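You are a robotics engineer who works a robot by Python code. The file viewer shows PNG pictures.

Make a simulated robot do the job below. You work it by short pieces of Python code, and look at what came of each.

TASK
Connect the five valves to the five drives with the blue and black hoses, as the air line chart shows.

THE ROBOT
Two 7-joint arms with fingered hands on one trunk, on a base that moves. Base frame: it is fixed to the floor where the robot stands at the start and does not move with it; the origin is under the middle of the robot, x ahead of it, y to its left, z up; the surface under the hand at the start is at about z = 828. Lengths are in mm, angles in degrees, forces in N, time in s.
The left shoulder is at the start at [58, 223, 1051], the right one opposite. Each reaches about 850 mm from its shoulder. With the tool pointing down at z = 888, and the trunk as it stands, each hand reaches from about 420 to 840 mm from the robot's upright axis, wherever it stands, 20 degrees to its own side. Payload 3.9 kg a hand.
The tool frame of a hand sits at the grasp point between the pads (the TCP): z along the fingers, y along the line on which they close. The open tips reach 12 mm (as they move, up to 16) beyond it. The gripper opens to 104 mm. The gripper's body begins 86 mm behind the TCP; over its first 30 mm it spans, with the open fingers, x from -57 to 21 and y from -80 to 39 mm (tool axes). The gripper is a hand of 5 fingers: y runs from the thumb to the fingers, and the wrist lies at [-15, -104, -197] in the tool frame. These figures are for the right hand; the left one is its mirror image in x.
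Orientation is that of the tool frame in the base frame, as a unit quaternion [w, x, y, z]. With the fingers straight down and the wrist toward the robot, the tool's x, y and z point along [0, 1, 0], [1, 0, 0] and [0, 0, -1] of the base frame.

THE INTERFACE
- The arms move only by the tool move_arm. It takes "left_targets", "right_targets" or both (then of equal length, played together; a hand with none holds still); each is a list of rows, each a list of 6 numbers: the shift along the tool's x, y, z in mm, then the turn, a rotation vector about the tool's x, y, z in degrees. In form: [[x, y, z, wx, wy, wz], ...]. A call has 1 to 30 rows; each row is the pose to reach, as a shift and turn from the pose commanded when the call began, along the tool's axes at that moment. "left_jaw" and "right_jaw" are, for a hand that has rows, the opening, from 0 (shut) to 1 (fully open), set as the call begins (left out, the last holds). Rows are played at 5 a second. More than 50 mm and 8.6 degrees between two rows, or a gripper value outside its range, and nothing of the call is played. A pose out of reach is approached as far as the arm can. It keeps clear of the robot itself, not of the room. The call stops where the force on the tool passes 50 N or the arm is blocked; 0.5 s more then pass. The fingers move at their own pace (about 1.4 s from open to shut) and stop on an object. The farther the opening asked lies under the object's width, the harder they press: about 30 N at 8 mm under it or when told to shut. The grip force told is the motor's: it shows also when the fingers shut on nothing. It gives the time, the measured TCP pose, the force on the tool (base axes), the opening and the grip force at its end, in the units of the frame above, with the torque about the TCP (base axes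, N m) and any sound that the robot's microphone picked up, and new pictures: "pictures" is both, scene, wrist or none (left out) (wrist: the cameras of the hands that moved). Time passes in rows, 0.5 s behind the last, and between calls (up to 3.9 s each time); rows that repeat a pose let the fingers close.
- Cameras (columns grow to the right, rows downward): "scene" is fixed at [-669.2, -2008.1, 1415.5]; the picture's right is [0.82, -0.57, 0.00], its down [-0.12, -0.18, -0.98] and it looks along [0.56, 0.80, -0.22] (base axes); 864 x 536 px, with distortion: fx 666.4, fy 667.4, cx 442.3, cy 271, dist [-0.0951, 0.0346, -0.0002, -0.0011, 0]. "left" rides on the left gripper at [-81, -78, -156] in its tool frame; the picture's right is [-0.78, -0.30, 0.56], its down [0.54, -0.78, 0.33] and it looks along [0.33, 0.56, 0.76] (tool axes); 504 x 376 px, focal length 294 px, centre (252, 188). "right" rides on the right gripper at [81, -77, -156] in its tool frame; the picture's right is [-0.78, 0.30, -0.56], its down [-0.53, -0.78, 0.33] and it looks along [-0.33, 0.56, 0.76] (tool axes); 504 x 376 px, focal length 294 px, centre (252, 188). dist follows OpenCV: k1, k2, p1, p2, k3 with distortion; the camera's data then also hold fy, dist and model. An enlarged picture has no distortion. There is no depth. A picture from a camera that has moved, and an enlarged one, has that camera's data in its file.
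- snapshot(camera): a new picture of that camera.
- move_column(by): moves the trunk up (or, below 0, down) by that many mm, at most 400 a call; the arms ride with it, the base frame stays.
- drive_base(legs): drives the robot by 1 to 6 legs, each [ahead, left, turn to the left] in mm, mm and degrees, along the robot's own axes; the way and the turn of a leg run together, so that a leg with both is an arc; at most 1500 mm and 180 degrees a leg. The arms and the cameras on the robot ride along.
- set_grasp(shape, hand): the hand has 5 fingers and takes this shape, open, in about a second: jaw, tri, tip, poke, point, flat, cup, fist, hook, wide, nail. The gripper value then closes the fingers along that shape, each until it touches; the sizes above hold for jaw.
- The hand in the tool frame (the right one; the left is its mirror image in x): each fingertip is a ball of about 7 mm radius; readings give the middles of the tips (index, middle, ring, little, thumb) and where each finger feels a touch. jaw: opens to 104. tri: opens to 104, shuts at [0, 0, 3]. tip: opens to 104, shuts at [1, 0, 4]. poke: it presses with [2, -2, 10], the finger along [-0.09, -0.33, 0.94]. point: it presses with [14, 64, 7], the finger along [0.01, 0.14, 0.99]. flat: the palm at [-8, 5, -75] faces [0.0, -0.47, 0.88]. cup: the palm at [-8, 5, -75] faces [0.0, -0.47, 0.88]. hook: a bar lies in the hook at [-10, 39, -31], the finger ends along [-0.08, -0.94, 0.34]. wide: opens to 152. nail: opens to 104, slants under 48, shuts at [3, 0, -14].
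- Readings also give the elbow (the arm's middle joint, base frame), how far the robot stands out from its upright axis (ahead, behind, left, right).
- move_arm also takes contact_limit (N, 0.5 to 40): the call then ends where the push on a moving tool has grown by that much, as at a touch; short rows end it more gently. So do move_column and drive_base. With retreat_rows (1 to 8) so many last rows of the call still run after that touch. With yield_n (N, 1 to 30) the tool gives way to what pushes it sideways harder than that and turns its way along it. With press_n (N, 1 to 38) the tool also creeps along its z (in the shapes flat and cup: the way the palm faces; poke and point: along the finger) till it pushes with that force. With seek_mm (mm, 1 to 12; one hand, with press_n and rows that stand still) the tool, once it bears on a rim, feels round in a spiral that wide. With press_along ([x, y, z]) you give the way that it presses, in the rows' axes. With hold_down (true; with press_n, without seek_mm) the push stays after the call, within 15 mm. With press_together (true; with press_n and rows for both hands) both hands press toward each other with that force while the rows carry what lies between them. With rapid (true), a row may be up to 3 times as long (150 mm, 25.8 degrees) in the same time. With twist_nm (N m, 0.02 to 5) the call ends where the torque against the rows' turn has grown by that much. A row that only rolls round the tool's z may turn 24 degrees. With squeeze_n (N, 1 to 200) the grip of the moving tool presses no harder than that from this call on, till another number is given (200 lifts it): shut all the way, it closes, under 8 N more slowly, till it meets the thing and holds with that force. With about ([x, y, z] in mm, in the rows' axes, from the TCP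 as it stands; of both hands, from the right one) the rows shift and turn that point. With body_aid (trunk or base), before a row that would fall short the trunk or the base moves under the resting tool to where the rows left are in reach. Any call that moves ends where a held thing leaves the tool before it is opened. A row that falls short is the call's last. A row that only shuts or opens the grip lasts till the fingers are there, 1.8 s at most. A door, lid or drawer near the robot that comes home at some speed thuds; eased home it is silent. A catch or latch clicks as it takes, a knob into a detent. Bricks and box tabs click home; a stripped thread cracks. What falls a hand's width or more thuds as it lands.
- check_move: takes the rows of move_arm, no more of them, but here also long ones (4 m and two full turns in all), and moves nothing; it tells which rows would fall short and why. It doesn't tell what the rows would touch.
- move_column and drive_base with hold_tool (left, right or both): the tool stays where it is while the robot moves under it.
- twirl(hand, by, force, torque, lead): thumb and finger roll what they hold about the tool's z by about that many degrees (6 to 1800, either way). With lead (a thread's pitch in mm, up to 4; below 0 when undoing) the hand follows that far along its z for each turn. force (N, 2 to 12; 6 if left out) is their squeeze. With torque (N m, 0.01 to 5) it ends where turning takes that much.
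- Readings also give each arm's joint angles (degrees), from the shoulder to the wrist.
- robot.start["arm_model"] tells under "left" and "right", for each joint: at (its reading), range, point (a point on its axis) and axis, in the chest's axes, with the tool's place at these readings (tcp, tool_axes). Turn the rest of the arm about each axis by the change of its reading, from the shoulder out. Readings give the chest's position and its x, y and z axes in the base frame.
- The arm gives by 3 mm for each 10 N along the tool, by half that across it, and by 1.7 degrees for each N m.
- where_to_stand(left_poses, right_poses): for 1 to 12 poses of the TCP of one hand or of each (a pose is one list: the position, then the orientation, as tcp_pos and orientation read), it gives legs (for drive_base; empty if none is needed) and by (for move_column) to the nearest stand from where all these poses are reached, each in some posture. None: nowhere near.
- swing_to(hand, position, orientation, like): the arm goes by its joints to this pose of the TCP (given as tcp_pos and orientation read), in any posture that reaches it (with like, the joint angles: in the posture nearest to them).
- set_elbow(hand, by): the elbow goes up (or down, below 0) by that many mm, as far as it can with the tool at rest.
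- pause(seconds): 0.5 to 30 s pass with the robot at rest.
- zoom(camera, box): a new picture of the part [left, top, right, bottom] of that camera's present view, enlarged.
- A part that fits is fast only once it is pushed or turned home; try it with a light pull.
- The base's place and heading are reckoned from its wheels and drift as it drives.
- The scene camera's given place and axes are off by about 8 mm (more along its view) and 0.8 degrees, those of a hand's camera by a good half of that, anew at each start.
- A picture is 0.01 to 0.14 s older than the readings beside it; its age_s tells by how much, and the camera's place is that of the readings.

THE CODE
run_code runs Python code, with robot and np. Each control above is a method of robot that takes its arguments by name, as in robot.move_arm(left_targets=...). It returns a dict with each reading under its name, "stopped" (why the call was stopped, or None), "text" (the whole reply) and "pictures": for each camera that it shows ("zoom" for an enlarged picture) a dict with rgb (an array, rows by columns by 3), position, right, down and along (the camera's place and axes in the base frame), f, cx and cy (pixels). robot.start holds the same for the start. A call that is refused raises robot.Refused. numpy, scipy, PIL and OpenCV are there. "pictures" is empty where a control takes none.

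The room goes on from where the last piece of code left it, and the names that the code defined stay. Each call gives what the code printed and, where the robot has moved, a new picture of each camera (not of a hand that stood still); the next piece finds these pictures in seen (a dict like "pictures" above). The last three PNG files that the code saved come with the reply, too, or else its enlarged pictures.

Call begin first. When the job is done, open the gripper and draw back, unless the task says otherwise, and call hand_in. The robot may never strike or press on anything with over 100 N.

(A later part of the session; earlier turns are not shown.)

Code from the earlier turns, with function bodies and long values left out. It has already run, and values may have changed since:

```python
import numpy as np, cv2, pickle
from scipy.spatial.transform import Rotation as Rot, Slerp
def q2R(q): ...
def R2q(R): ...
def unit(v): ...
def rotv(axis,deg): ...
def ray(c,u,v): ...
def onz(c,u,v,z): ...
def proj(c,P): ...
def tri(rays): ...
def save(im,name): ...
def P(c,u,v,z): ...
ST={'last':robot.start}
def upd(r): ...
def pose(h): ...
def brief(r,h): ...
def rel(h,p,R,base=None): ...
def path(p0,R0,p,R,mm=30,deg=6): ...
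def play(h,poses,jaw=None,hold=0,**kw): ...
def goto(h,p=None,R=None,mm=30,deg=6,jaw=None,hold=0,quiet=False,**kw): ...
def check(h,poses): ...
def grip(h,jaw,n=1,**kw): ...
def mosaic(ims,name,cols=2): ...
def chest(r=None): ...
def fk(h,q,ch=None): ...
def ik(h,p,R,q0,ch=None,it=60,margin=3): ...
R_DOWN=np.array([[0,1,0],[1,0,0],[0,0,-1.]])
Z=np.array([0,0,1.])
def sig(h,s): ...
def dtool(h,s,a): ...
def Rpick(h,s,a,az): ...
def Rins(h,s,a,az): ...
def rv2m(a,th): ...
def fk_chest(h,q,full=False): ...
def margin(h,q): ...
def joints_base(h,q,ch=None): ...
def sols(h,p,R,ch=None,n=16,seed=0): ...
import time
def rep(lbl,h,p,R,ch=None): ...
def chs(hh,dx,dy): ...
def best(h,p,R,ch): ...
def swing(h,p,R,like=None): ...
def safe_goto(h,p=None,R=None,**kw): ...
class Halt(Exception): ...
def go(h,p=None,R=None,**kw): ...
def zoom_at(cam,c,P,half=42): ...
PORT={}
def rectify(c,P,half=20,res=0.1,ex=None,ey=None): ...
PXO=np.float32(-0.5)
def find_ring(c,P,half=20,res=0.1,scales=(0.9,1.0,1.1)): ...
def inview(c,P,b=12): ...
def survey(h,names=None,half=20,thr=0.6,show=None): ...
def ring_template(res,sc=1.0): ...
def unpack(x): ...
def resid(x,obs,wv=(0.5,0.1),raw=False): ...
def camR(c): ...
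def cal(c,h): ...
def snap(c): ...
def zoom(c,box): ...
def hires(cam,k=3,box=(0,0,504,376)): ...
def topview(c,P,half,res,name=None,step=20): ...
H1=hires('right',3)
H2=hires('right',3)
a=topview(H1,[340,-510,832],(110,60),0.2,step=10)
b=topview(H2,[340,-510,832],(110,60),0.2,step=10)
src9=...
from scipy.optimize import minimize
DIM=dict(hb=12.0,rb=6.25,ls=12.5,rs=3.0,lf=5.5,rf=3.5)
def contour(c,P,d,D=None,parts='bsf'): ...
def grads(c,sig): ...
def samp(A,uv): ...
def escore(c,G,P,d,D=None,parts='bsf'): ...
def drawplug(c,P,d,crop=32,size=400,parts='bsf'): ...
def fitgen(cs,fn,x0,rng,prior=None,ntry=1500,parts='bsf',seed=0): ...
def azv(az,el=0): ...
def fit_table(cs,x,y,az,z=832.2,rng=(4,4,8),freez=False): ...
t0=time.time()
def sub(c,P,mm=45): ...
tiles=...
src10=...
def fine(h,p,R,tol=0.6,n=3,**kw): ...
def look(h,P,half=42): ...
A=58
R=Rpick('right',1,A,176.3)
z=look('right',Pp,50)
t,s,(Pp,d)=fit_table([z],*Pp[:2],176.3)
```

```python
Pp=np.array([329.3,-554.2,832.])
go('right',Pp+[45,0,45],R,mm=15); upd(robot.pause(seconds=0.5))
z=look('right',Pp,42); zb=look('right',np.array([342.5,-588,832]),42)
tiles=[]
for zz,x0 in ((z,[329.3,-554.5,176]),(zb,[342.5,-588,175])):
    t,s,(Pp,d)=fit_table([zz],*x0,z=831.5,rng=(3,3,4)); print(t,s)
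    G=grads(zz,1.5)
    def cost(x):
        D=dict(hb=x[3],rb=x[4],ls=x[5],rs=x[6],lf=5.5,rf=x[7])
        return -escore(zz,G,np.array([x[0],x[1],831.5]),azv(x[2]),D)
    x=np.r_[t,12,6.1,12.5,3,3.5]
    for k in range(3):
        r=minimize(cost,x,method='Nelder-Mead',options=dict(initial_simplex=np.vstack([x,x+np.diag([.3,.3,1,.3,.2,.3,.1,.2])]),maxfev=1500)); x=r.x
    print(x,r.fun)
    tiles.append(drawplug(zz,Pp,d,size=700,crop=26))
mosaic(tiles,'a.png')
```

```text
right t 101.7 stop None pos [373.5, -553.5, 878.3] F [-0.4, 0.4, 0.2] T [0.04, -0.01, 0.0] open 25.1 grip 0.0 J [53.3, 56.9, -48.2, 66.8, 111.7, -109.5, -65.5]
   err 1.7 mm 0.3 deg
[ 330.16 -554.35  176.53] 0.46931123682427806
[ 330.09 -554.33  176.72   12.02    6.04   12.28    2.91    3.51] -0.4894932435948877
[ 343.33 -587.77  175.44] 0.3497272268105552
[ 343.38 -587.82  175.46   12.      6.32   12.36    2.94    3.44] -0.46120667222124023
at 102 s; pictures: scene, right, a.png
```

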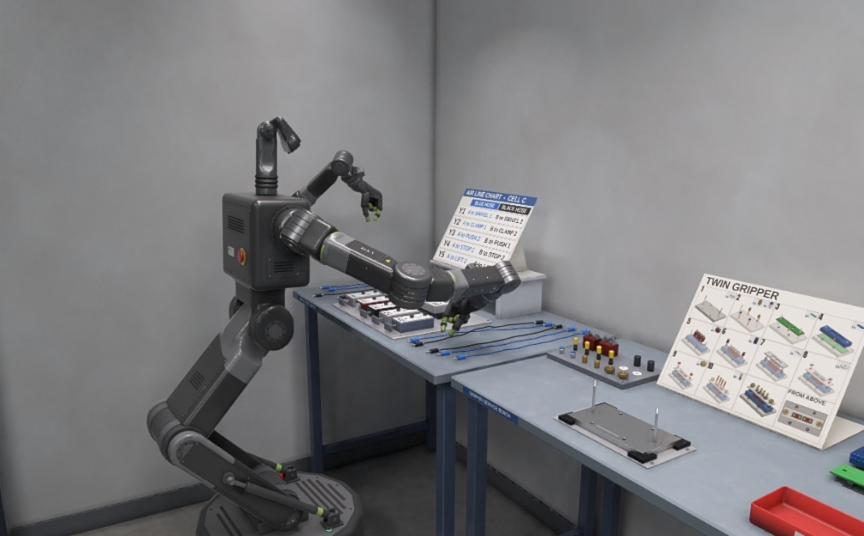

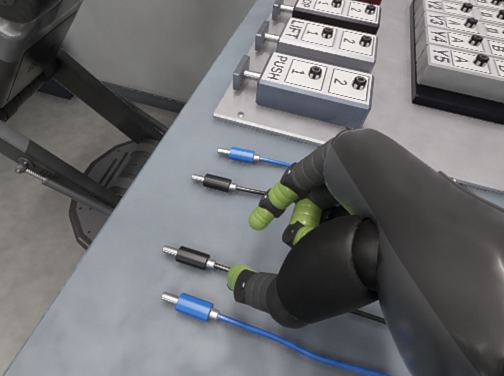

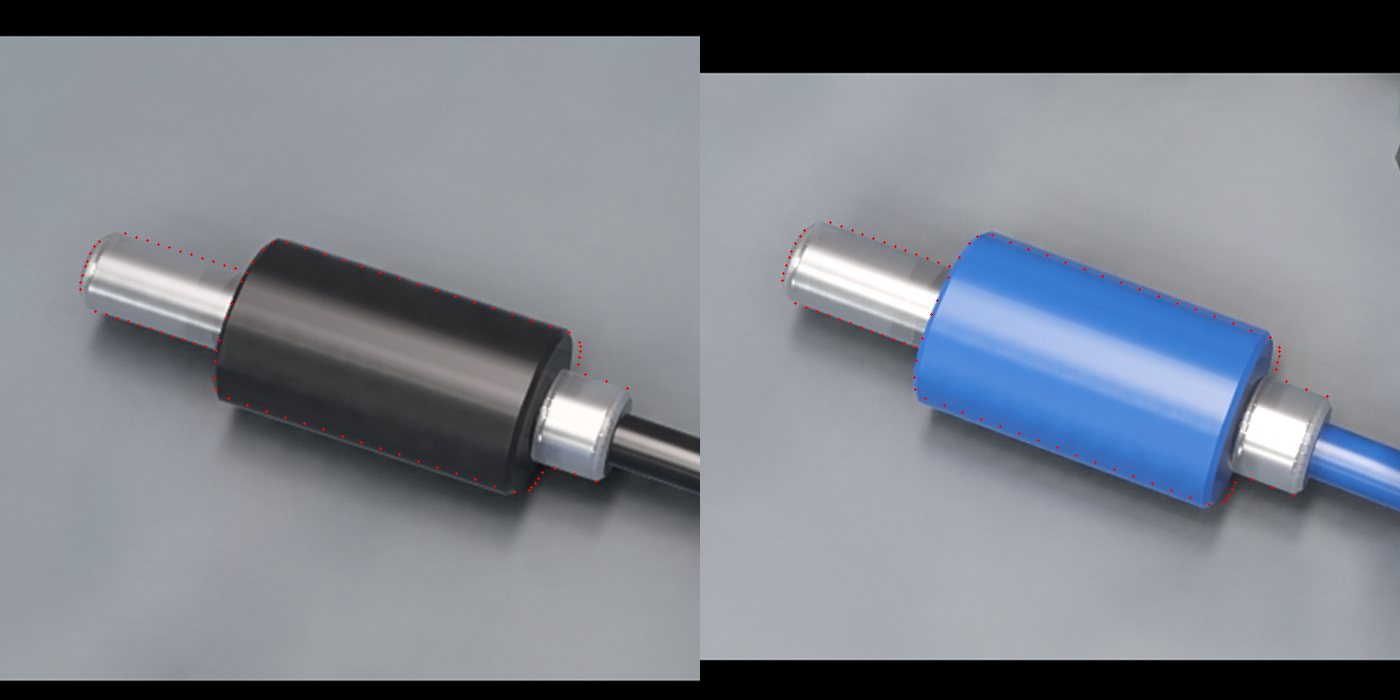

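```python
DIM.update(rb=6.35,ls=12.3,rs=2.95)
src9=src9.replace("D['rb']-0.2","D['rb']-0.7").replace("DIM=dict(hb=12.0,rb=6.25,ls=12.5,rs=3.0,lf=5.5,rf=3.5)","DIM=dict(hb=12.0,rb=6.35,ls=12.3,rs=2.95,lf=5.5,rf=3.5)"); exec(src9); open('h9.py','w').write(src9)
Pp=np.array([330.1,-554.4,831.5]); R=Rpick('right',1,A,176.6)
pg=Pp-R@np.array([0,-0.5,3.5])
go('right',pg+[0,0,20],R,mm=15); fine('right',pg+[0,0,20],R)
r=goto('right',pg+[0,0,-1],R,mm=2,contact_limit=2.5); print(r['text']); print(pg)
c=snap('scene'); z=zoom_at('scene',c,pg+[25,0,-15],45); save(z['rgb'],'a.png')
save(look('right',Pp,50)['rgb'],'b.png')
```

```text
right t 103.4 stop None pos [332.0, -556.1, 855.8] F [0.6, 0.7, 0.3] T [-0.03, -0.01, 0.03] open 25.1 grip 0.0 J [45.1, 62.8, -47.2, 75.8, 114.0, -104.5, -66.4]
   err 2.5 mm 0.5 deg
right t 104.1 stop None pos [334.1, -553.5, 851.6] F [0.7, 0.3, -0.8] T [-0.02, -0.03, 0.0] open 25.1 grip 0.0 J [44.8, 62.6, -47.1, 75.6, 114.1, -103.9, -66.2]
   err 3.6 mm 0.3 deg
right t 107.6 stop None pos [332.1, -552.9, 833.3] F [0.3, -0.9, 0.0] T [0.02, 0.01, 0.02] open 25.1 grip 0.0 J [42.7, 62.1, -47.1, 75.2, 113.3, -101.8, -68.2]
   err 1.1 mm 0.6 deg
time: 107.6
left_tcp_pos: [480.9, 60.2, 1120.0]
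left_orientation: [0.0, 0.71, 0.704, 0.003]
left_force: [1.0, -0.1, -0.2]
left_ft_torque: [0.03, 0.05, 0.01]
left_opening: 12.4
left_grip_force: 0.1
left_shape: tip
left_fingertips: [[-0.6, 12.9, 3.4], [9.3, -4.2, -46.6], [25.0, -6.6, -55.3], [36.4, -7.4, -62.5], [-0.4, -15.1, 3.1]]
left_joint angles: [81.5, 47.5, -44.8, 112.5, 63.2, -105.6, 48.0]
left_elbow: [254.9, 281.8, 1134.1]
right_tcp_pos: [332.1, -552.9, 833.3]
right_orientation: [-0.271, 0.03, 0.962, 0.009]
right_force: [0.3, -0.9, 0.0]
right_ft_torque: [0.02, 0.01, 0.02]
right_opening: 25.1
right_grip_force: 0.0
right_shape: tip
right_fingertips: [[0.2, 20.4, 4.5], [-9.1, -3.8, -47.3], [-25.2, -7.7, -55.2], [-36.3, -7.8, -61.3], [-0.2, -21.5, 2.7]]
right_joint angles: [42.7, 62.1, -47.1, 75.2, 113.3, -101.8, -68.2]
right_elbow: [141.7, -675.5, 1046.8]
right joints allow a turn about the tool's z of: [240.0, -90.0]
trunk travel left (down, up): [-280.0, 111.0]
robot x, y, heading: [3.7, -173.3, 0.0]
stands out: [523.0, 378.0, 534.0, 578.0]
chest position: [-14.7, -171.7, 1167.4]
chest axes: [[0.9989, -0.0001, -0.0463], [0.0002, 1.0, 0.0007], [0.0463, -0.0007, 0.9989]]
stops so far: 1
[ 331.98 -554.01  834.47]
at 108 s; pictures: scene, right, a.png, b.png
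```

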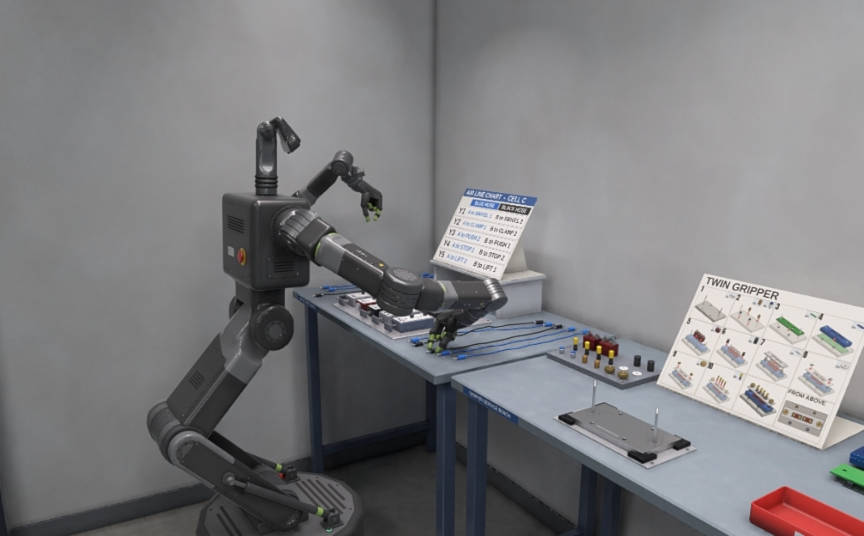

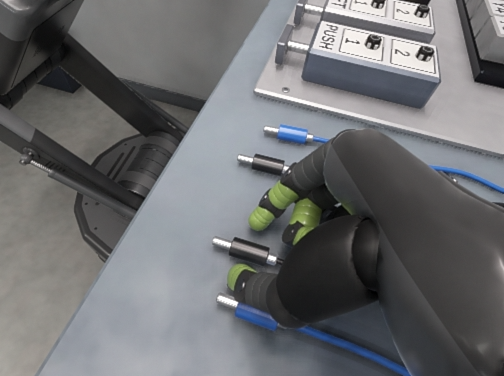

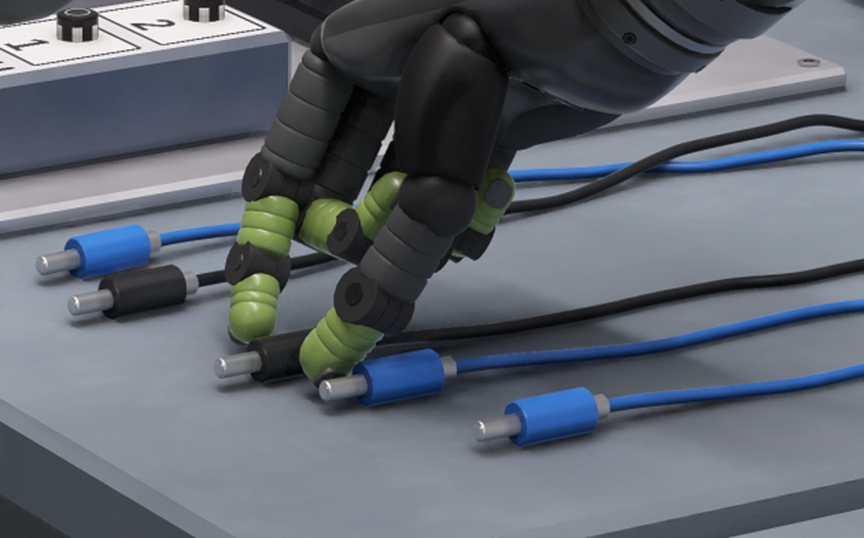

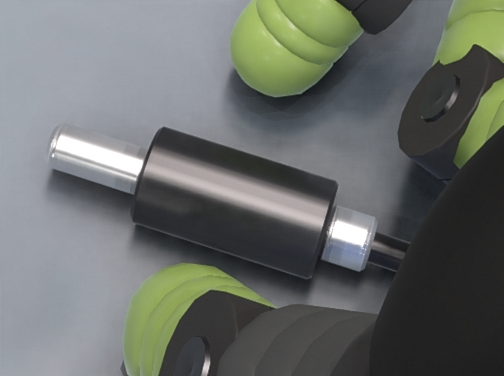

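```python
for i in range(2):
    r=upd(robot.pause(seconds=0.5)); print(r['right_tcp_pos'],r['right_mean force'])
p0,_=pose('right')
r=goto('right',[pg[0],pg[1],826],R,mm=1,contact_limit=2); print(r['text'][:200]); print([l for l in r['text'].split('\n') if 'touch' in l or 'feel' in l])
r=upd(robot.pause(seconds=0.5)); print(r['right_tcp_pos'],r['right_mean force'],r['right_ft_torque'],r['right_fingertips']); print(r.keys())
c=snap('scene'); z=zoom_at('scene',c,pg+[25,0,-15],45); save(z['rgb'],'a.png')
```

```text
[332.0, -553.0, 833.0] [0.09, -0.29, 0.1]
[332.1, -552.9, 833.0] [-0.03, -0.35, -0.35]
right t 109.8 stop stopped in row 4 (right hand): the force on the tool changed by as much as was asked; the commanded pose now lies on the row's line, as far along as the tool got pos [331.8, -551.8, 832.2] F [0.0, 0.4, 0.8] T [-0.01, 0.0, 0.01] open 25.4 grip 0.1 J [42.6, 62.0, -47.1, 75.0, 113.1, -101.7, -68.3]
   err 6.6 mm 0.6 deg
time: 109.8
left_tcp_pos: [480.8, 60.2, 1120.0]
left_orientation: [0.0, 0.71, 0.704, 0.003]
left_force: [-0.6, 0.0, 0.1]
left_ft_torque: [0.01, 0.0, 0.02]
left_opening: 12.4
left_grip_force: 0.2
left_
['right_touch: [-, -, -, -, [-5.8, -22.8, 11.8]]']
[331.7, -551.9, 832.2] [-0.02, -0.04, 1.66] [0.02, 0.0, 0.0] [[0.2, 20.4, 4.5], [-9.1, -3.8, -47.3], [-25.2, -7.7, -55.2], [-36.3, -7.8, -61.3], [-0.2, -21.5, 2.7]]
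dict_keys(['stopped', 'text', 'time', 'left_tcp_pos', 'left_orientation', 'left_force', 'left_mean force', 'left_ft_torque', 'left_opening', 'left_grip_force', 'left_shape', 'left_fingertips', 'left_joint angles', 'left_elbow', 'right_tcp_pos', 'right_orientation', 'right_force', 'right_mean force', 'right_ft_torque', 'right_opening', 'right_grip_force', 'right_shape', 'right_fingertips', 'right_touch', 'right_joint angles', 'right_elbow', 'trunk travel left (down, up)', 'robot x, y, heading', 'stands out', 'chest position', 'chest axes', 'stops so far', 'pictures'])
at 110 s; pictures: scene, a.png
```

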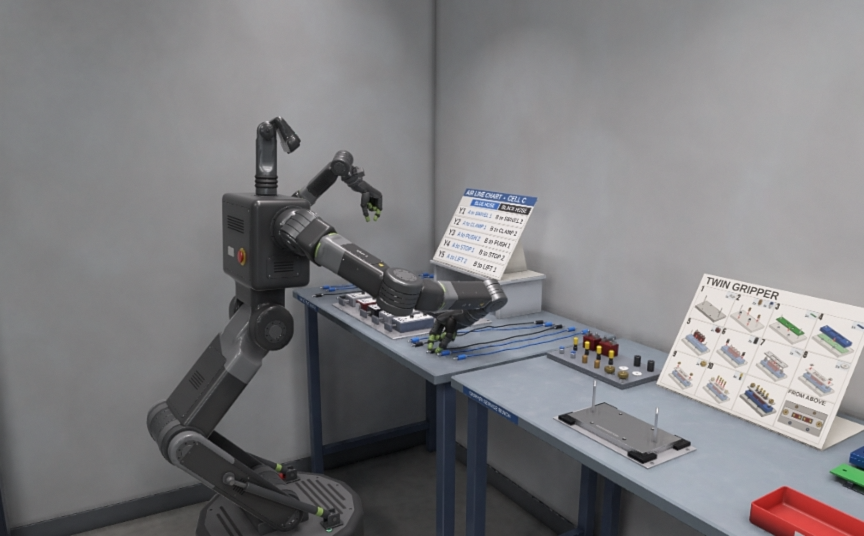

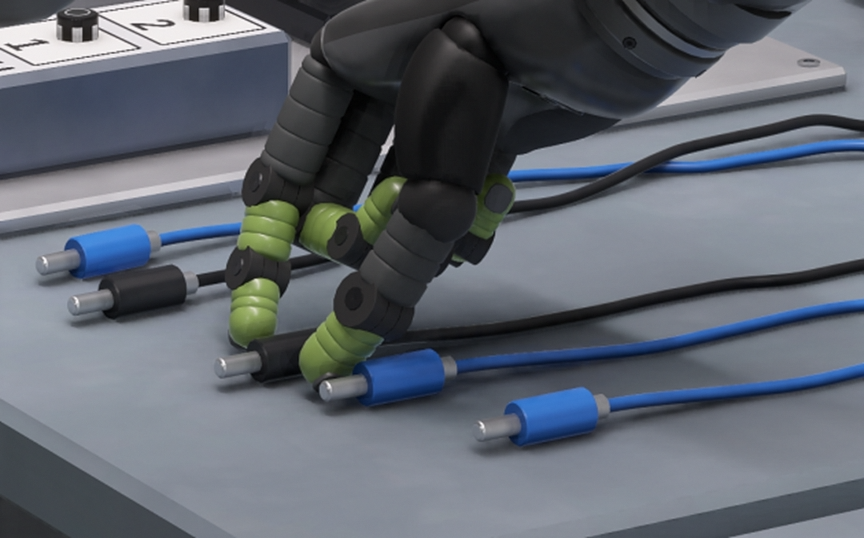

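```python
z2=look('right',Pp,42)
for zz in (831.5,828):
    for c_ in (z2,sub(H1,Pp),sub(H2,Pp)):
        t,s,(P2,d)=fit_table([c_],330,-554,176.6,z=zz,rng=(3,3,3)); print(zz,t,s,c_['position'])
# plate screw / table features
print(tri([ray(H1,596,505),ray(H2,0,0)])[0]*0)
for n,uv1,uv2 in (('PUSH1',(795,408),(121,63)),('PUSH2',(903,447),(269,65))):
    print(n,tri([ray(H1,*uv1),ray(H2,*uv2)]),PORT[n])
```

```text
831.5 [ 328.59 -555.78  179.38] 0.3521487656530853 [ 335.18 -628.2  1003.63]
831.5 [ 329.43 -554.47  176.12] 0.5028419417815155 [ 381.38 -598.27 1129.52]
831.5 [ 329.3  -555.11  176.53] 0.48340606999901425 [ 275.36 -587.22 1152.56]
828 [ 328.44 -556.81  178.42] 0.36398914888886125 [ 335.18 -628.2  1003.63]
828 [ 328.74 -553.95  175.81] 0.5138591972422852 [ 381.38 -598.27 1129.52]
828 [ 329.86 -554.75  176.63] 0.5305624780697649 [ 275.36 -587.22 1152.56]
[ 0. -0.  0.]
PUSH1 (array([ 390.93, -343.97,  874.21]), [0.12105540287825815, 0.12105540287835481]) [ 391.94 -340.68  870.02]
PUSH2 (array([ 437.26, -346.38,  873.59]), [0.5488509397810477, 0.5488509397811738]) [ 438.92 -343.45  870.12]
at 110 s; pictures: 415_zoom.png
```

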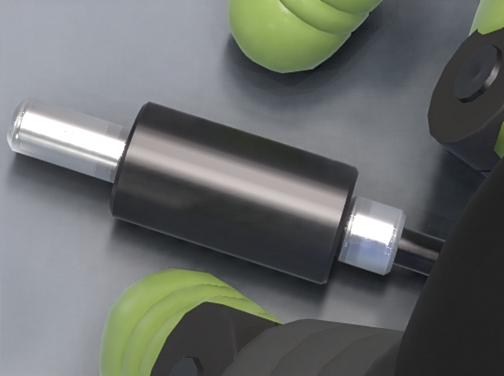

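```python
def rows_base(h,dv,n=1):
    p0,R0=pose(h); return [[float(x) for x in np.r_[R0.T@np.array(dv,float)*(i+1)/n,0,0,0]] for i in range(n)]
def nudge(h,dv,n=1,hold=0,jaw=None,**kw):
    rows=rows_base(h,dv,n); rows+=rows[-1:]*hold
    a={h+'_targets':rows}
    if jaw is not None: a[h+'_jaw']=float(jaw)
    return upd(robot.move_arm(**a,**kw))
def rep(r,h):
    extra=[l for l in r['text'].split('\n') if not any(l.startswith(k) for k in ('time','left_','right_','trunk travel','robot x','stands out','chest ','stops so','left joints','right joints'))]
    print('t',r['time'],'pos',r[h+'_tcp_pos'],'F',r.get(h+'_mean force',r[h+'_force']),'T',r[h+'_ft_torque'],'open',r[h+'_opening'],'grip',r[h+'_grip_force'],extra if extra else '')
def tips(r,h): print('   tips',r[h+'_fingertips'][0],r[h+'_fingertips'][4],'touch',r.get(h+'_touch'))
r=nudge('right',[0,0,0.8]); rep(r,'right')
r=grip('right',0,n=3); rep(r,'right'); tips(r,'right')
ims=[look('right',Pp,50)]
r=nudge('right',[0,0,15],n=5,hold=1); rep(r,'right'); tips(r,'right')
ims.append(look('right',pose('right')[0],50))
r=nudge('right',[20,0,70],n=7,hold=1); rep(r,'right'); tips(r,'right')
ims.append(look('right',pose('right')[0],50))
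mosaic(ims,'a.png',3)
save(zoom('scene',[400,280,600,380])['rgb'],'b.png')
```

```text
t 110.8 pos [332.6, -554.3, 832.5] F [0.4, 0.1, -0.2] T [-0.01, 0.04, -0.01] open 25.8 grip 0.1 
t 113.2 pos [331.7, -552.6, 835.8] F [-0.06, -0.03, 1.7] T [-0.01, 0.0, -0.01] open 2.6 grip 29.9 
   tips [1.7, 5.5, 3.2] [-0.8, -7.4, 1.1] touch [[-1.0, 5.1, 6.5], None, None, None, [-0.5, -4.3, 3.2]]
t 114.7 pos [331.0, -551.6, 849.0] F [0.4, 0.0, 0.4] T [-0.01, -0.02, -0.01] open 1.8 grip 30.2 
   tips [2.7, 4.0, 3.6] [0.3, -4.7, 0.5] touch [[-3.2, 3.8, 9.3], None, None, None, [-3.3, -6.2, 8.1]]
t 116.6 pos [352.5, -552.8, 918.9] F [-0.4, 0.7, 0.4] T [-0.04, -0.02, 0.0] open 1.8 grip 30.6 
   tips [2.7, 4.0, 3.6] [0.3, -4.7, 0.5] touch [[-3.7, 4.3, 8.8], None, None, None, [-2.6, -5.8, 7.1]]
at 117 s; pictures: scene, right, a.png, b.png
```

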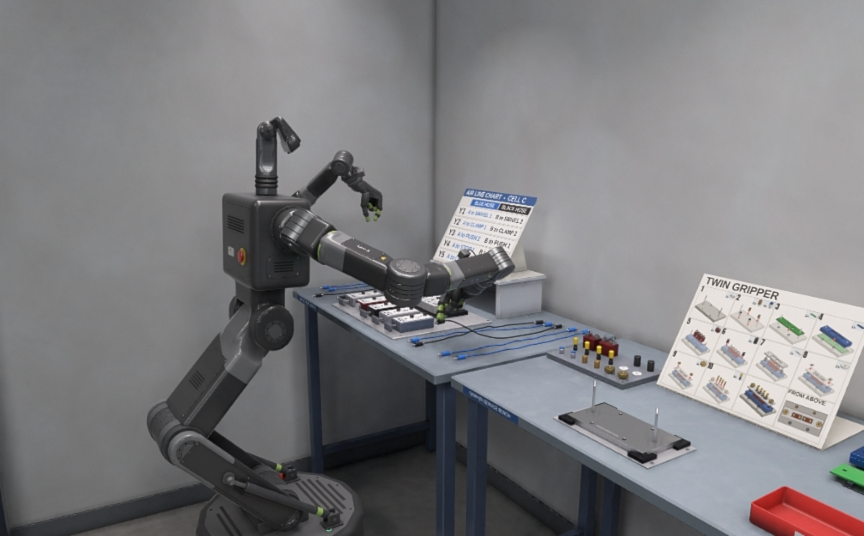

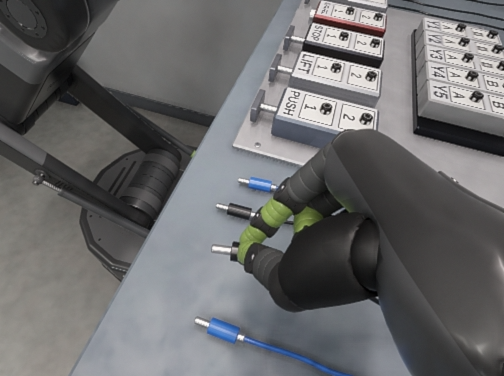

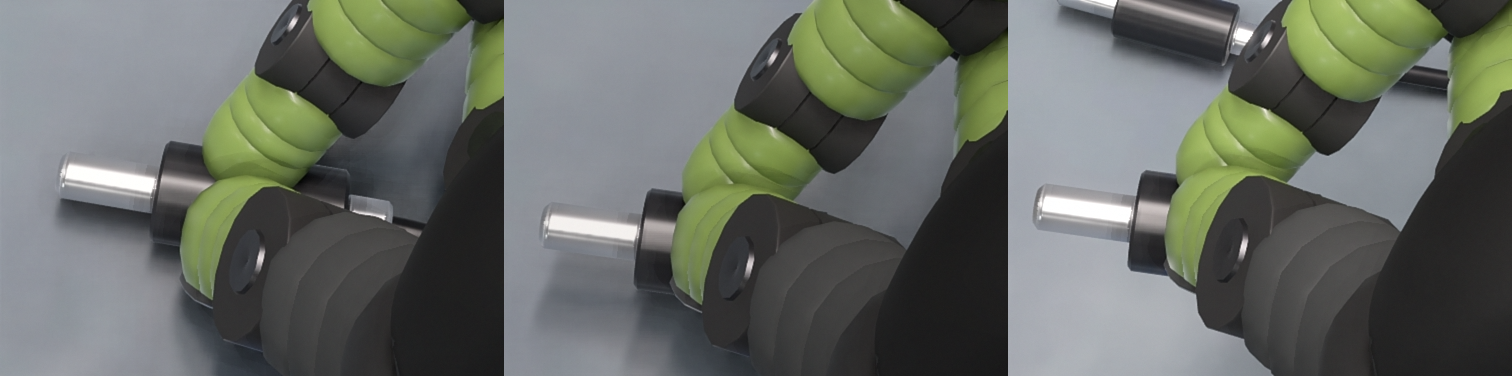

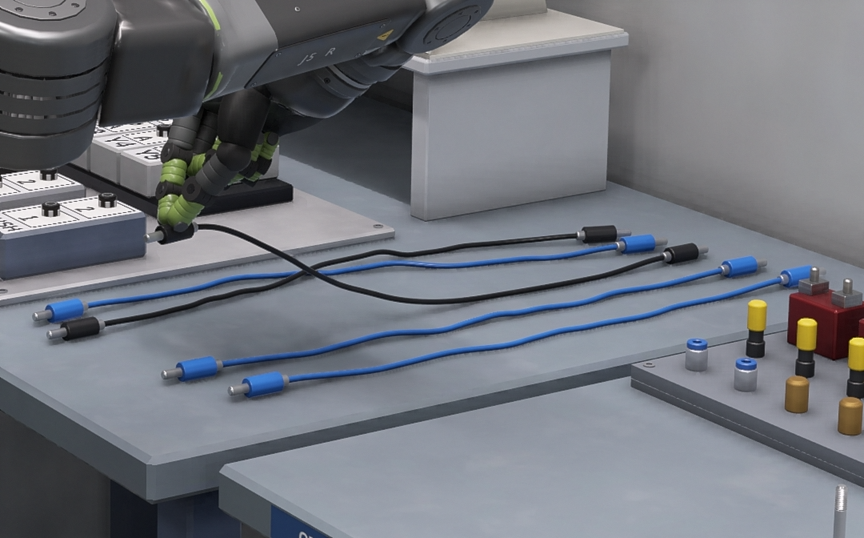

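```python
c=snap('scene'); z=zoom_at('scene',c,pose('right')[0]+[10,0,-25],24); save(z['rgb'],'a.png')
cl=snap('left'); print(proj(cl,pose('right')[0]))
```

```text
[3085.63 -397.64]
at 117 s; pictures: a.png
```

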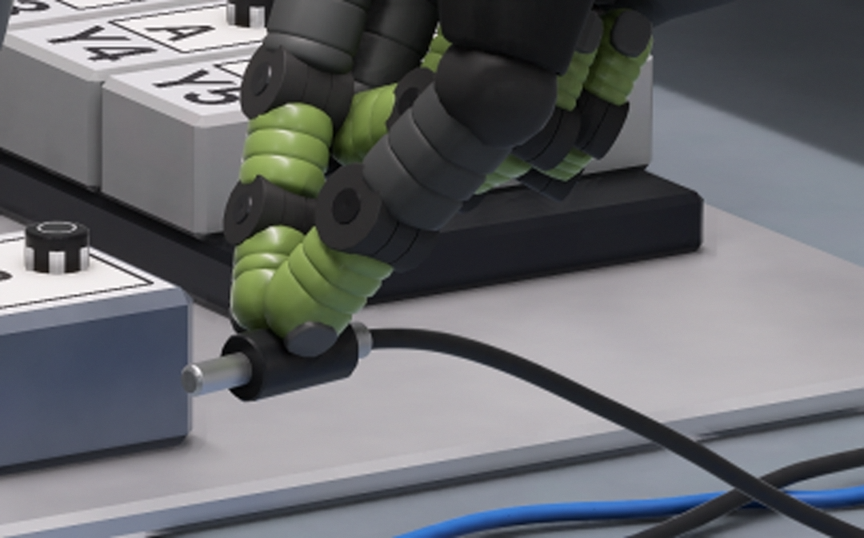

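```python
r=goto('right',[332,-553,850],R,mm=10); 
r=goto('right',[332,-553,833],R,mm=1.5,contact_limit=2); rep(r,'right'); tips(r,'right')
r=grip('right',0.23,n=3); rep(r,'right'); tips(r,'right')
r=nudge('right',[40,0,40],n=4,hold=2); 
r=upd(robot.pause(seconds=0.5)); rep(r,'right')
z=look('right',Pp,46)
t,s,(Pp,d)=fit_table([z],330,-554,176,z=828.4,rng=(5,5,6)); print(t,s)
save(drawplug(z,Pp,d,size=600),'a.png')
```

```text
right t 118.6 stop None pos [333.2, -551.2, 850.7] F [0.0, -0.7, -0.1] T [-0.02, -0.01, 0.01] open 1.8 grip 29.8 J [42.9, 62.1, -44.8, 76.1, 113.2, -104.2, -66.1]
   err 2.3 mm 0.2 deg
right t 121.2 stop stopped in row 10 (right hand): the force on the tool changed by as much as was asked; the commanded pose now lies on the row's line, as far along as the tool got pos [330.8, -554.0, 835.6] F [0.4, 0.2, 0.7] T [0.0, -0.01, 0.01] open 1.6 grip 29.9 J [42.1, 61.3, -45.2, 74.4, 112.3, -104.0, -67.4]
   err 3.0 mm 0.6 deg
t 121.2 pos [330.8, -554.0, 835.6] F [0.4, 0.2, 0.7] T [0.0, -0.01, 0.01] open 1.6 grip 29.9 ["stopped in row 10 (right hand): the force on the tool changed by as much as was asked; the commanded pose now lies on the row's line, as far along as the tool got"]
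   tips [2.7, 4.0, 3.6] [0.3, -4.7, 0.5] touch [[-3.0, 3.9, 8.3], None, None, None, [-2.7, -5.8, 8.2]]
t 122.5 pos [330.7, -554.1, 835.3] F [-0.06, -0.05, 0.65] T [0.02, -0.01, 0.01] open 24.1 grip 0.1 
   tips [-0.1, 19.2, 4.3] [-0.1, -20.6, 3.0] touch None
t 124.6 pos [369.5, -554.9, 877.6] F [0.13, 0.34, -0.03] T [0.0, 0.02, 0.0] open 24.2 grip 0.0 
[ 328.45 -557.35  186.15] 0.48850004301523897
at 125 s; pictures: scene, right, a.png
```

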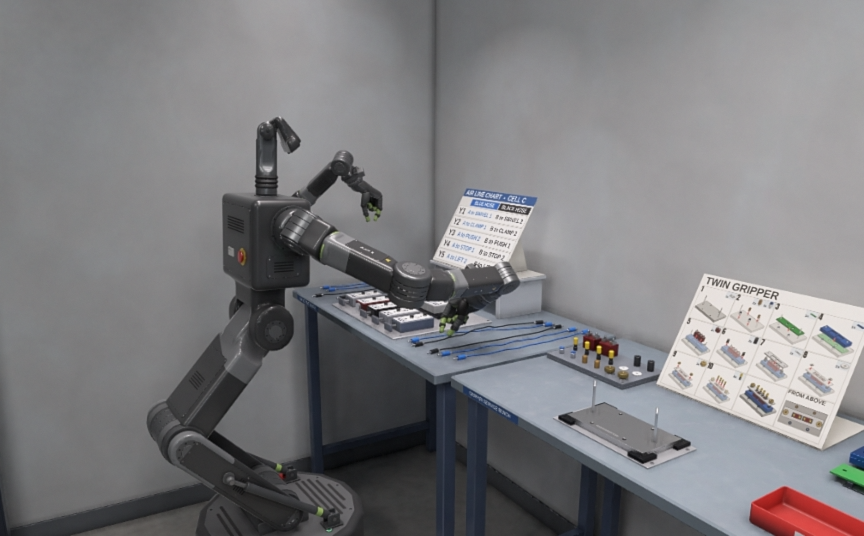

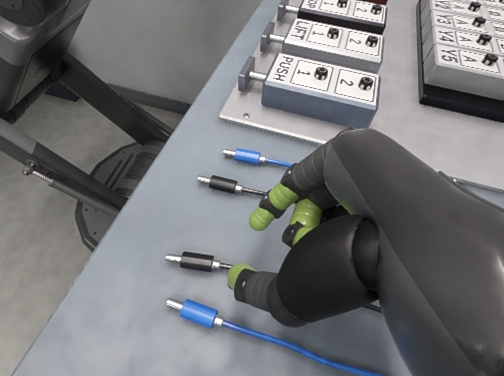

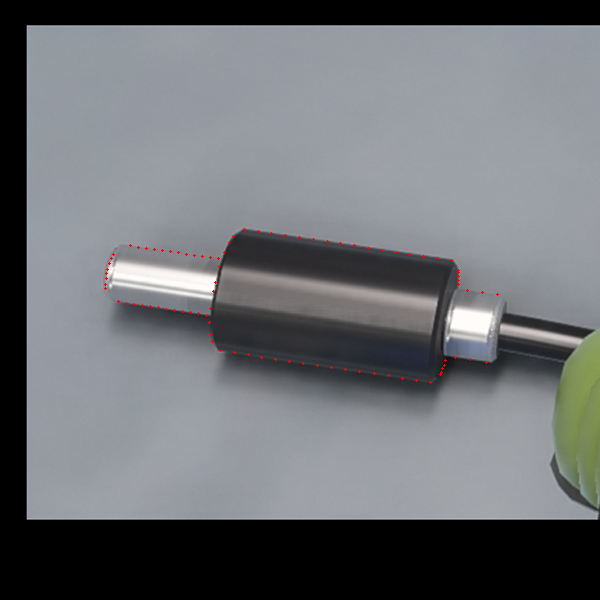

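```python
def tipdraw(z,h,r=None):
    r=r or ST['last']; p,R=pose(h); im=z['rgb'].copy()
    for t in (r[h+'_fingertips'][0],r[h+'_fingertips'][4]):
        Q=p+R@np.array(t); u=proj(z,Q); s=z['f']/((Q-z['position'])@z['along'])
        cv2.circle(im,(int(u[0]),int(u[1])),3,(255,0,0),-1); cv2.circle(im,(int(u[0]),int(u[1])),int(7*s),(255,0,0),1)
    return im
R=Rpick('right',1,A,t[2]); pg=Pp-R@np.array([0,-0.5,3.5])
r=goto('right',pg+[0,0,14],R,mm=10,hold=2)
r=goto('right',pg+[0,0,-4],R,mm=1.5,contact_limit=2); rep(r,'right'); tips(r,'right')
ims=[tipdraw(look('right',Pp,50),'right')]
dn=[float(x) for x in R.T@(-Z)]
r=grip('right',0,n=8,squeeze_n=6,press_n=3,press_along=dn); rep(r,'right'); tips(r,'right')
ims.append(tipdraw(look('right',Pp,50),'right'))
mosaic(ims,'a.png')
c=snap('scene'); z=zoom_at('scene',c,pose('right')[0]+[10,0,-25],24); save(z['rgb'],'b.png')
```

```text
right t 126.3 stop None pos [331.9, -555.7, 845.5] F [-0.1, 0.0, 0.3] T [0.02, 0.02, 0.01] open 24.2 grip 0.0 J [48.1, 59.8, -51.1, 74.3, 110.7, -108.6, -72.7]
   err 1.9 mm 0.3 deg
right t 129.2 stop stopped in row 12 (right hand): the force on the tool changed by as much as was asked; the commanded pose now lies on the row's line, as far along as the tool got pos [330.2, -556.8, 832.1] F [0.0, 0.2, 0.5] T [-0.01, 0.01, 0.01] open 23.6 grip 0.1 J [47.1, 59.3, -51.3, 73.0, 109.8, -107.8, -74.3]
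   err 4.7 mm 0.3 deg
t 129.2 pos [330.2, -556.8, 832.1] F [0.0, 0.2, 0.5] T [-0.01, 0.01, 0.01] open 23.6 grip 0.1 ["stopped in row 12 (right hand): the force on the tool changed by as much as was asked; the commanded pose now lies on the row's line, as far along as the tool got"]
   tips [-0.1, 19.2, 4.3] [-0.1, -20.6, 3.0] touch [None, None, None, None, [-5.1, -22.4, 11.9]]
t 131.8 pos [330.2, -556.9, 831.6] F [-0.01, -0.64, 2.78] T [-0.06, -0.02, 0.03] open 7.1 grip 6.1 
   tips [0.9, 10.1, 4.9] [1.2, -13.1, 3.2] touch [[1.3, 5.4, 4.3], None, None, None, [-1.1, -9.8, 7.5]]
at 132 s; pictures: scene, right, a.png, b.png
```

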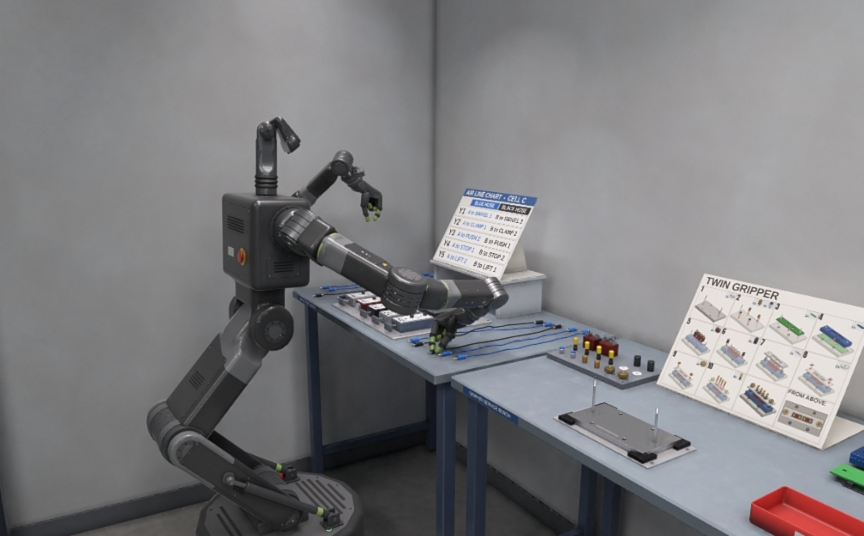

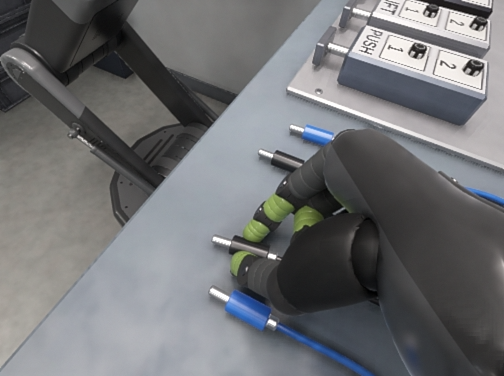

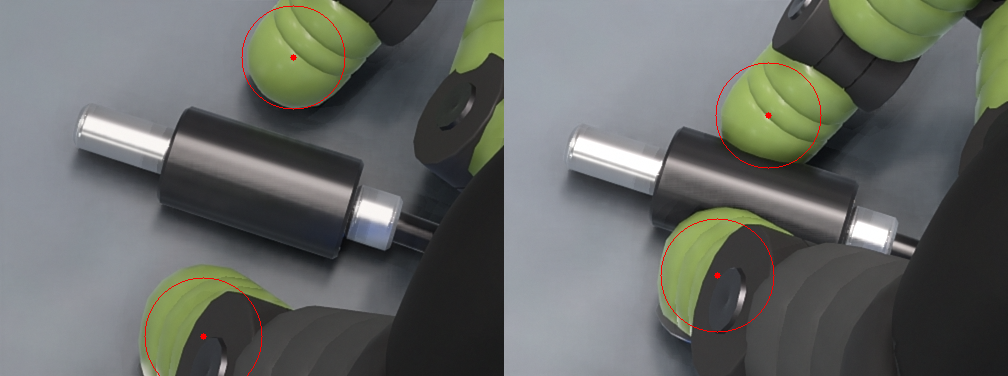

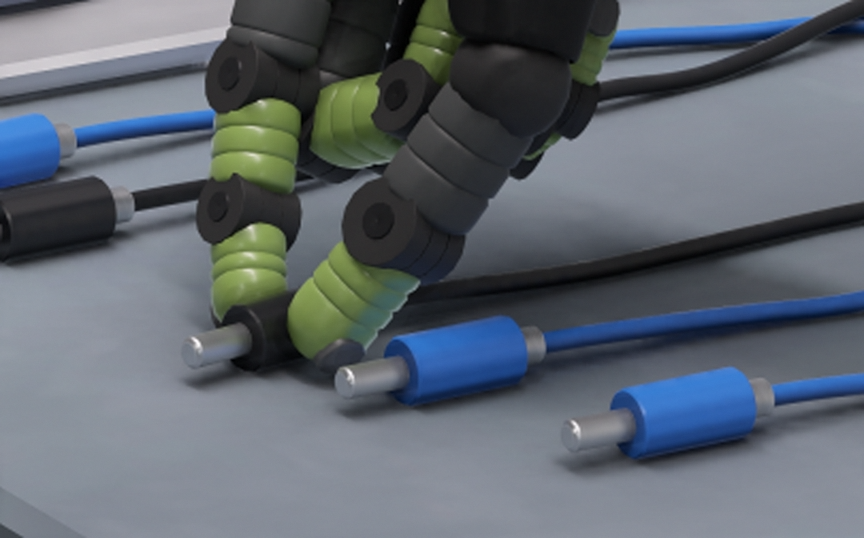

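```python
r=nudge('right',[0,0,5],n=3,hold=2); rep(r,'right'); tips(r,'right')
ims=[tipdraw(look('right',pose('right')[0],50),'right')]; ims2=[]
for f in (10,15,20):
    r=grip('right',0,n=6,squeeze_n=f); rep(r,'right'); tips(r,'right')
    ims.append(tipdraw(look('right',pose('right')[0],50),'right'))
    ims2.append(cv2.resize(zoom_at('scene',c,pose('right')[0]+[10,0,-25],24)['rgb'],None,fx=0.6,fy=0.6))
mosaic(ims,'a.png'); mosaic(ims2,'b.png',3)
```

```text
t 133.0 pos [330.8, -557.6, 835.9] F [0.19, 0.29, 0.86] T [-0.01, 0.01, 0.03] open 5.6 grip 3.0 
   tips [1.1, 6.7, 3.3] [0.4, -8.7, 2.1] touch [[-1.1, 2.5, 6.9], None, None, None, [-1.0, -5.1, 5.8]]
t 134.3 pos [331.1, -557.5, 836.3] F [0.24, 0.56, 1.97] T [-0.03, -0.01, 0.01] open 2.3 grip 5.0 
   tips [2.3, 5.2, 3.1] [0.1, -7.2, 2.9] touch [[-0.6, 2.6, 7.2], None, None, None, [-0.9, -4.0, 6.0]]
t 135.6 pos [331.1, -557.5, 836.4] F [0.37, -0.04, 2.49] T [-0.02, 0.06, 0.01] open 2.3 grip 5.5 
   tips [2.3, 5.2, 3.1] [0.1, -7.2, 2.9] touch [[-0.3, 2.5, 6.9], None, None, None, [-1.0, -4.0, 5.9]]
t 136.9 pos [330.2, -557.2, 837.2] F [0.32, 0.62, 3.07] T [-0.02, 0.02, -0.01] open 2.6 grip 5.4 
   tips [1.8, 3.6, 3.7] [2.4, -7.8, 1.5] touch [[0.3, 1.1, 5.9], None, None, None, [-0.7, -4.8, 6.8]]
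at 137 s; pictures: scene, right, a.png, b.png
```

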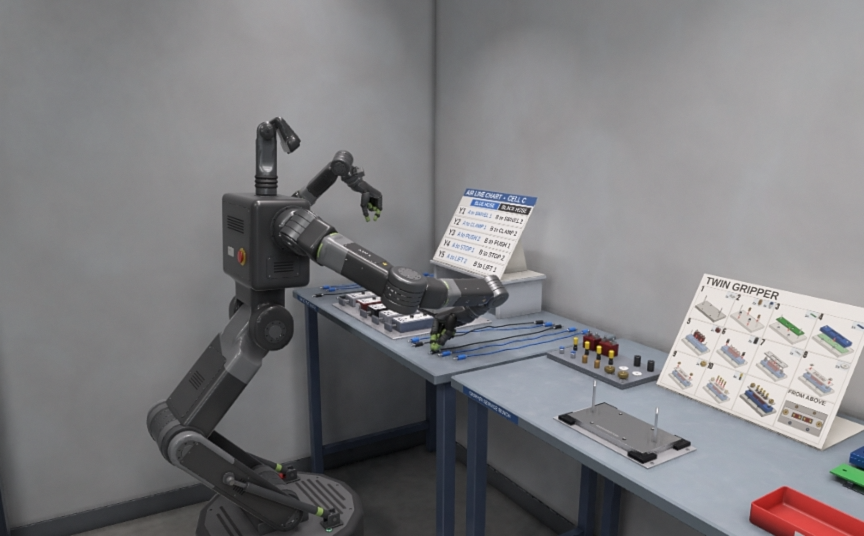

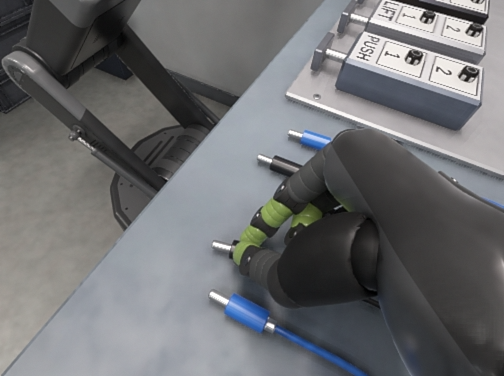

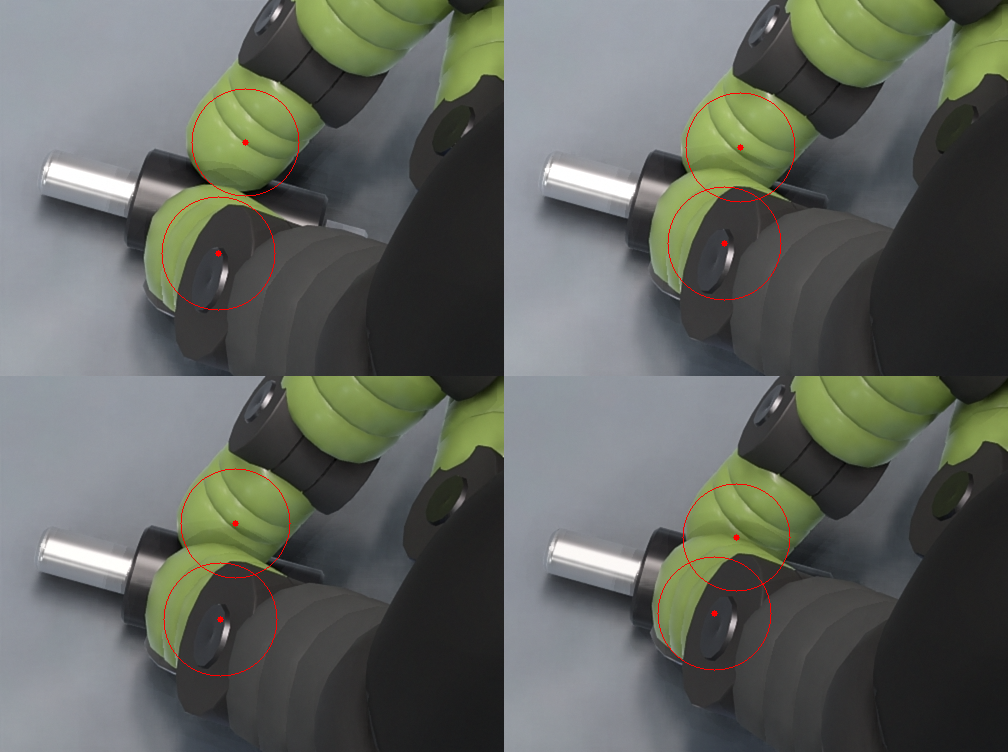

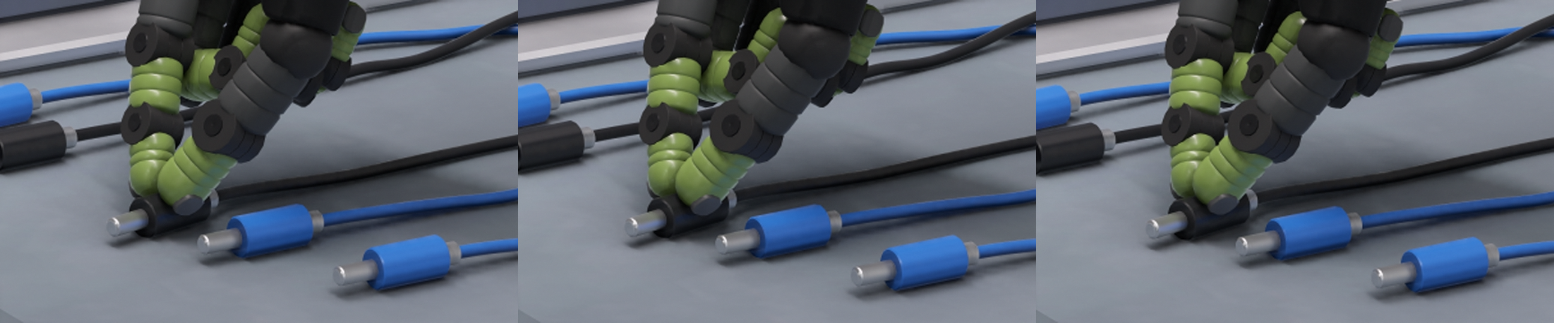

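```python
r=grip('right',0.23,n=3,squeeze_n=200); rep(r,'right')
r=nudge('right',[40,0,40],n=4,hold=3); r=upd(robot.pause(seconds=0.5))
z=look('right',Pp,46)
t,s,(Pp,d)=fit_table([z],*Pp[:2],t[2],z=826.5,rng=(5,5,6)); print(t,s)
for zz in (822,826.5,831):
    print(zz,fit_table([z],*Pp[:2],t[2],z=zz,rng=(2,2,2))[:2])
R=Rpick('right',1,A,t[2]); pg=Pp-R@np.array([-2,-0.5,6])
r=goto('right',pg+[0,0,14],R,mm=10,hold=2,quiet=True)
r=goto('right',pg+[0,0,-5],R,mm=1.5,contact_limit=2,quiet=True); rep(r,'right'); tips(r,'right')
dn=[float(x) for x in R.T@(-Z)]
r=grip('right',0,n=8,press_n=4,press_along=dn); rep(r,'right'); tips(r,'right')
ims=[tipdraw(look('right',Pp,50),'right')]
ims2=[cv2.resize(zoom_at('scene',c,pose('right')[0]+[10,0,-25],24)['rgb'],None,fx=0.8,fy=0.8)]
r=nudge('right',[0,0,16],n=2,hold=3); rep(r,'right'); tips(r,'right')
ims.append(tipdraw(look('right',pose('right')[0],50),'right'))
ims2.append(cv2.resize(zoom_at('scene',c,pose('right')[0]+[10,0,-25],24)['rgb'],None,fx=0.8,fy=0.8))
mosaic(ims,'a.png'); mosaic(ims2,'b.png')
```

```text
t 138.5 pos [330.7, -556.8, 836.9] F [-0.04, -0.02, 1.55] T [0.0, -0.02, 0.02] open 24.6 grip 0.0 
[ 327.92 -557.19  186.87] 0.42830557275609565
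822 (array([ 326.2 , -555.78,  187.04]), np.float64(0.37030148999343737))
826.5 (array([ 327.92, -557.18,  186.85]), np.float64(0.4282774515973748))
831 (array([ 329.28, -558.76,  186.49]), np.float64(0.45747683704644615))
right t 145.2 stop stopped in row 13 (right hand): the force on the tool changed by as much as was asked; the commanded pose now lies on the row's line, as far along as the tool got pos [329.9, -557.3, 832.3] F [0.3, 0.5, 2.1] T [-0.03, -0.02, 0.02] open 22.0 grip 0.0 J [51.4, 60.4, -58.7, 72.7, 112.8, -105.8, -75.7]
   err 4.8 mm 0.2 deg
t 145.2 pos [329.9, -557.3, 832.3] F [0.3, 0.5, 2.1] T [-0.03, -0.02, 0.02] open 22.0 grip 0.0 ["stopped in row 13 (right hand): the force on the tool changed by as much as was asked; the commanded pose now lies on the row's line, as far along as the tool got"]
   tips [0.1, 18.8, 4.0] [0.9, -19.9, 3.1] touch [None, None, None, None, [-4.3, -22.0, 11.6]]
t 147.6 pos [330.7, -556.1, 836.6] F [0.31, -0.85, 6.41] T [-0.04, 0.0, 0.0] open 1.4 grip 30.0 
   tips [1.9, 2.3, 2.6] [2.5, -6.3, -0.3] touch [[-0.7, 1.8, 7.5], None, None, None, [-1.3, -6.6, 8.0]]
t 148.7 pos [330.1, -558.0, 846.8] F [-0.45, -0.09, -0.07] T [0.0, -0.02, -0.01] open 0.1 grip 30.8 ['stopped in row 4 (right hand): the held thing left the tool; the commanded pose is now the measured one']
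   tips [1.9, 2.3, 2.6] [5.9, 0.4, -0.1] touch None
at 149 s; pictures: scene, right, a.png, b.png
```

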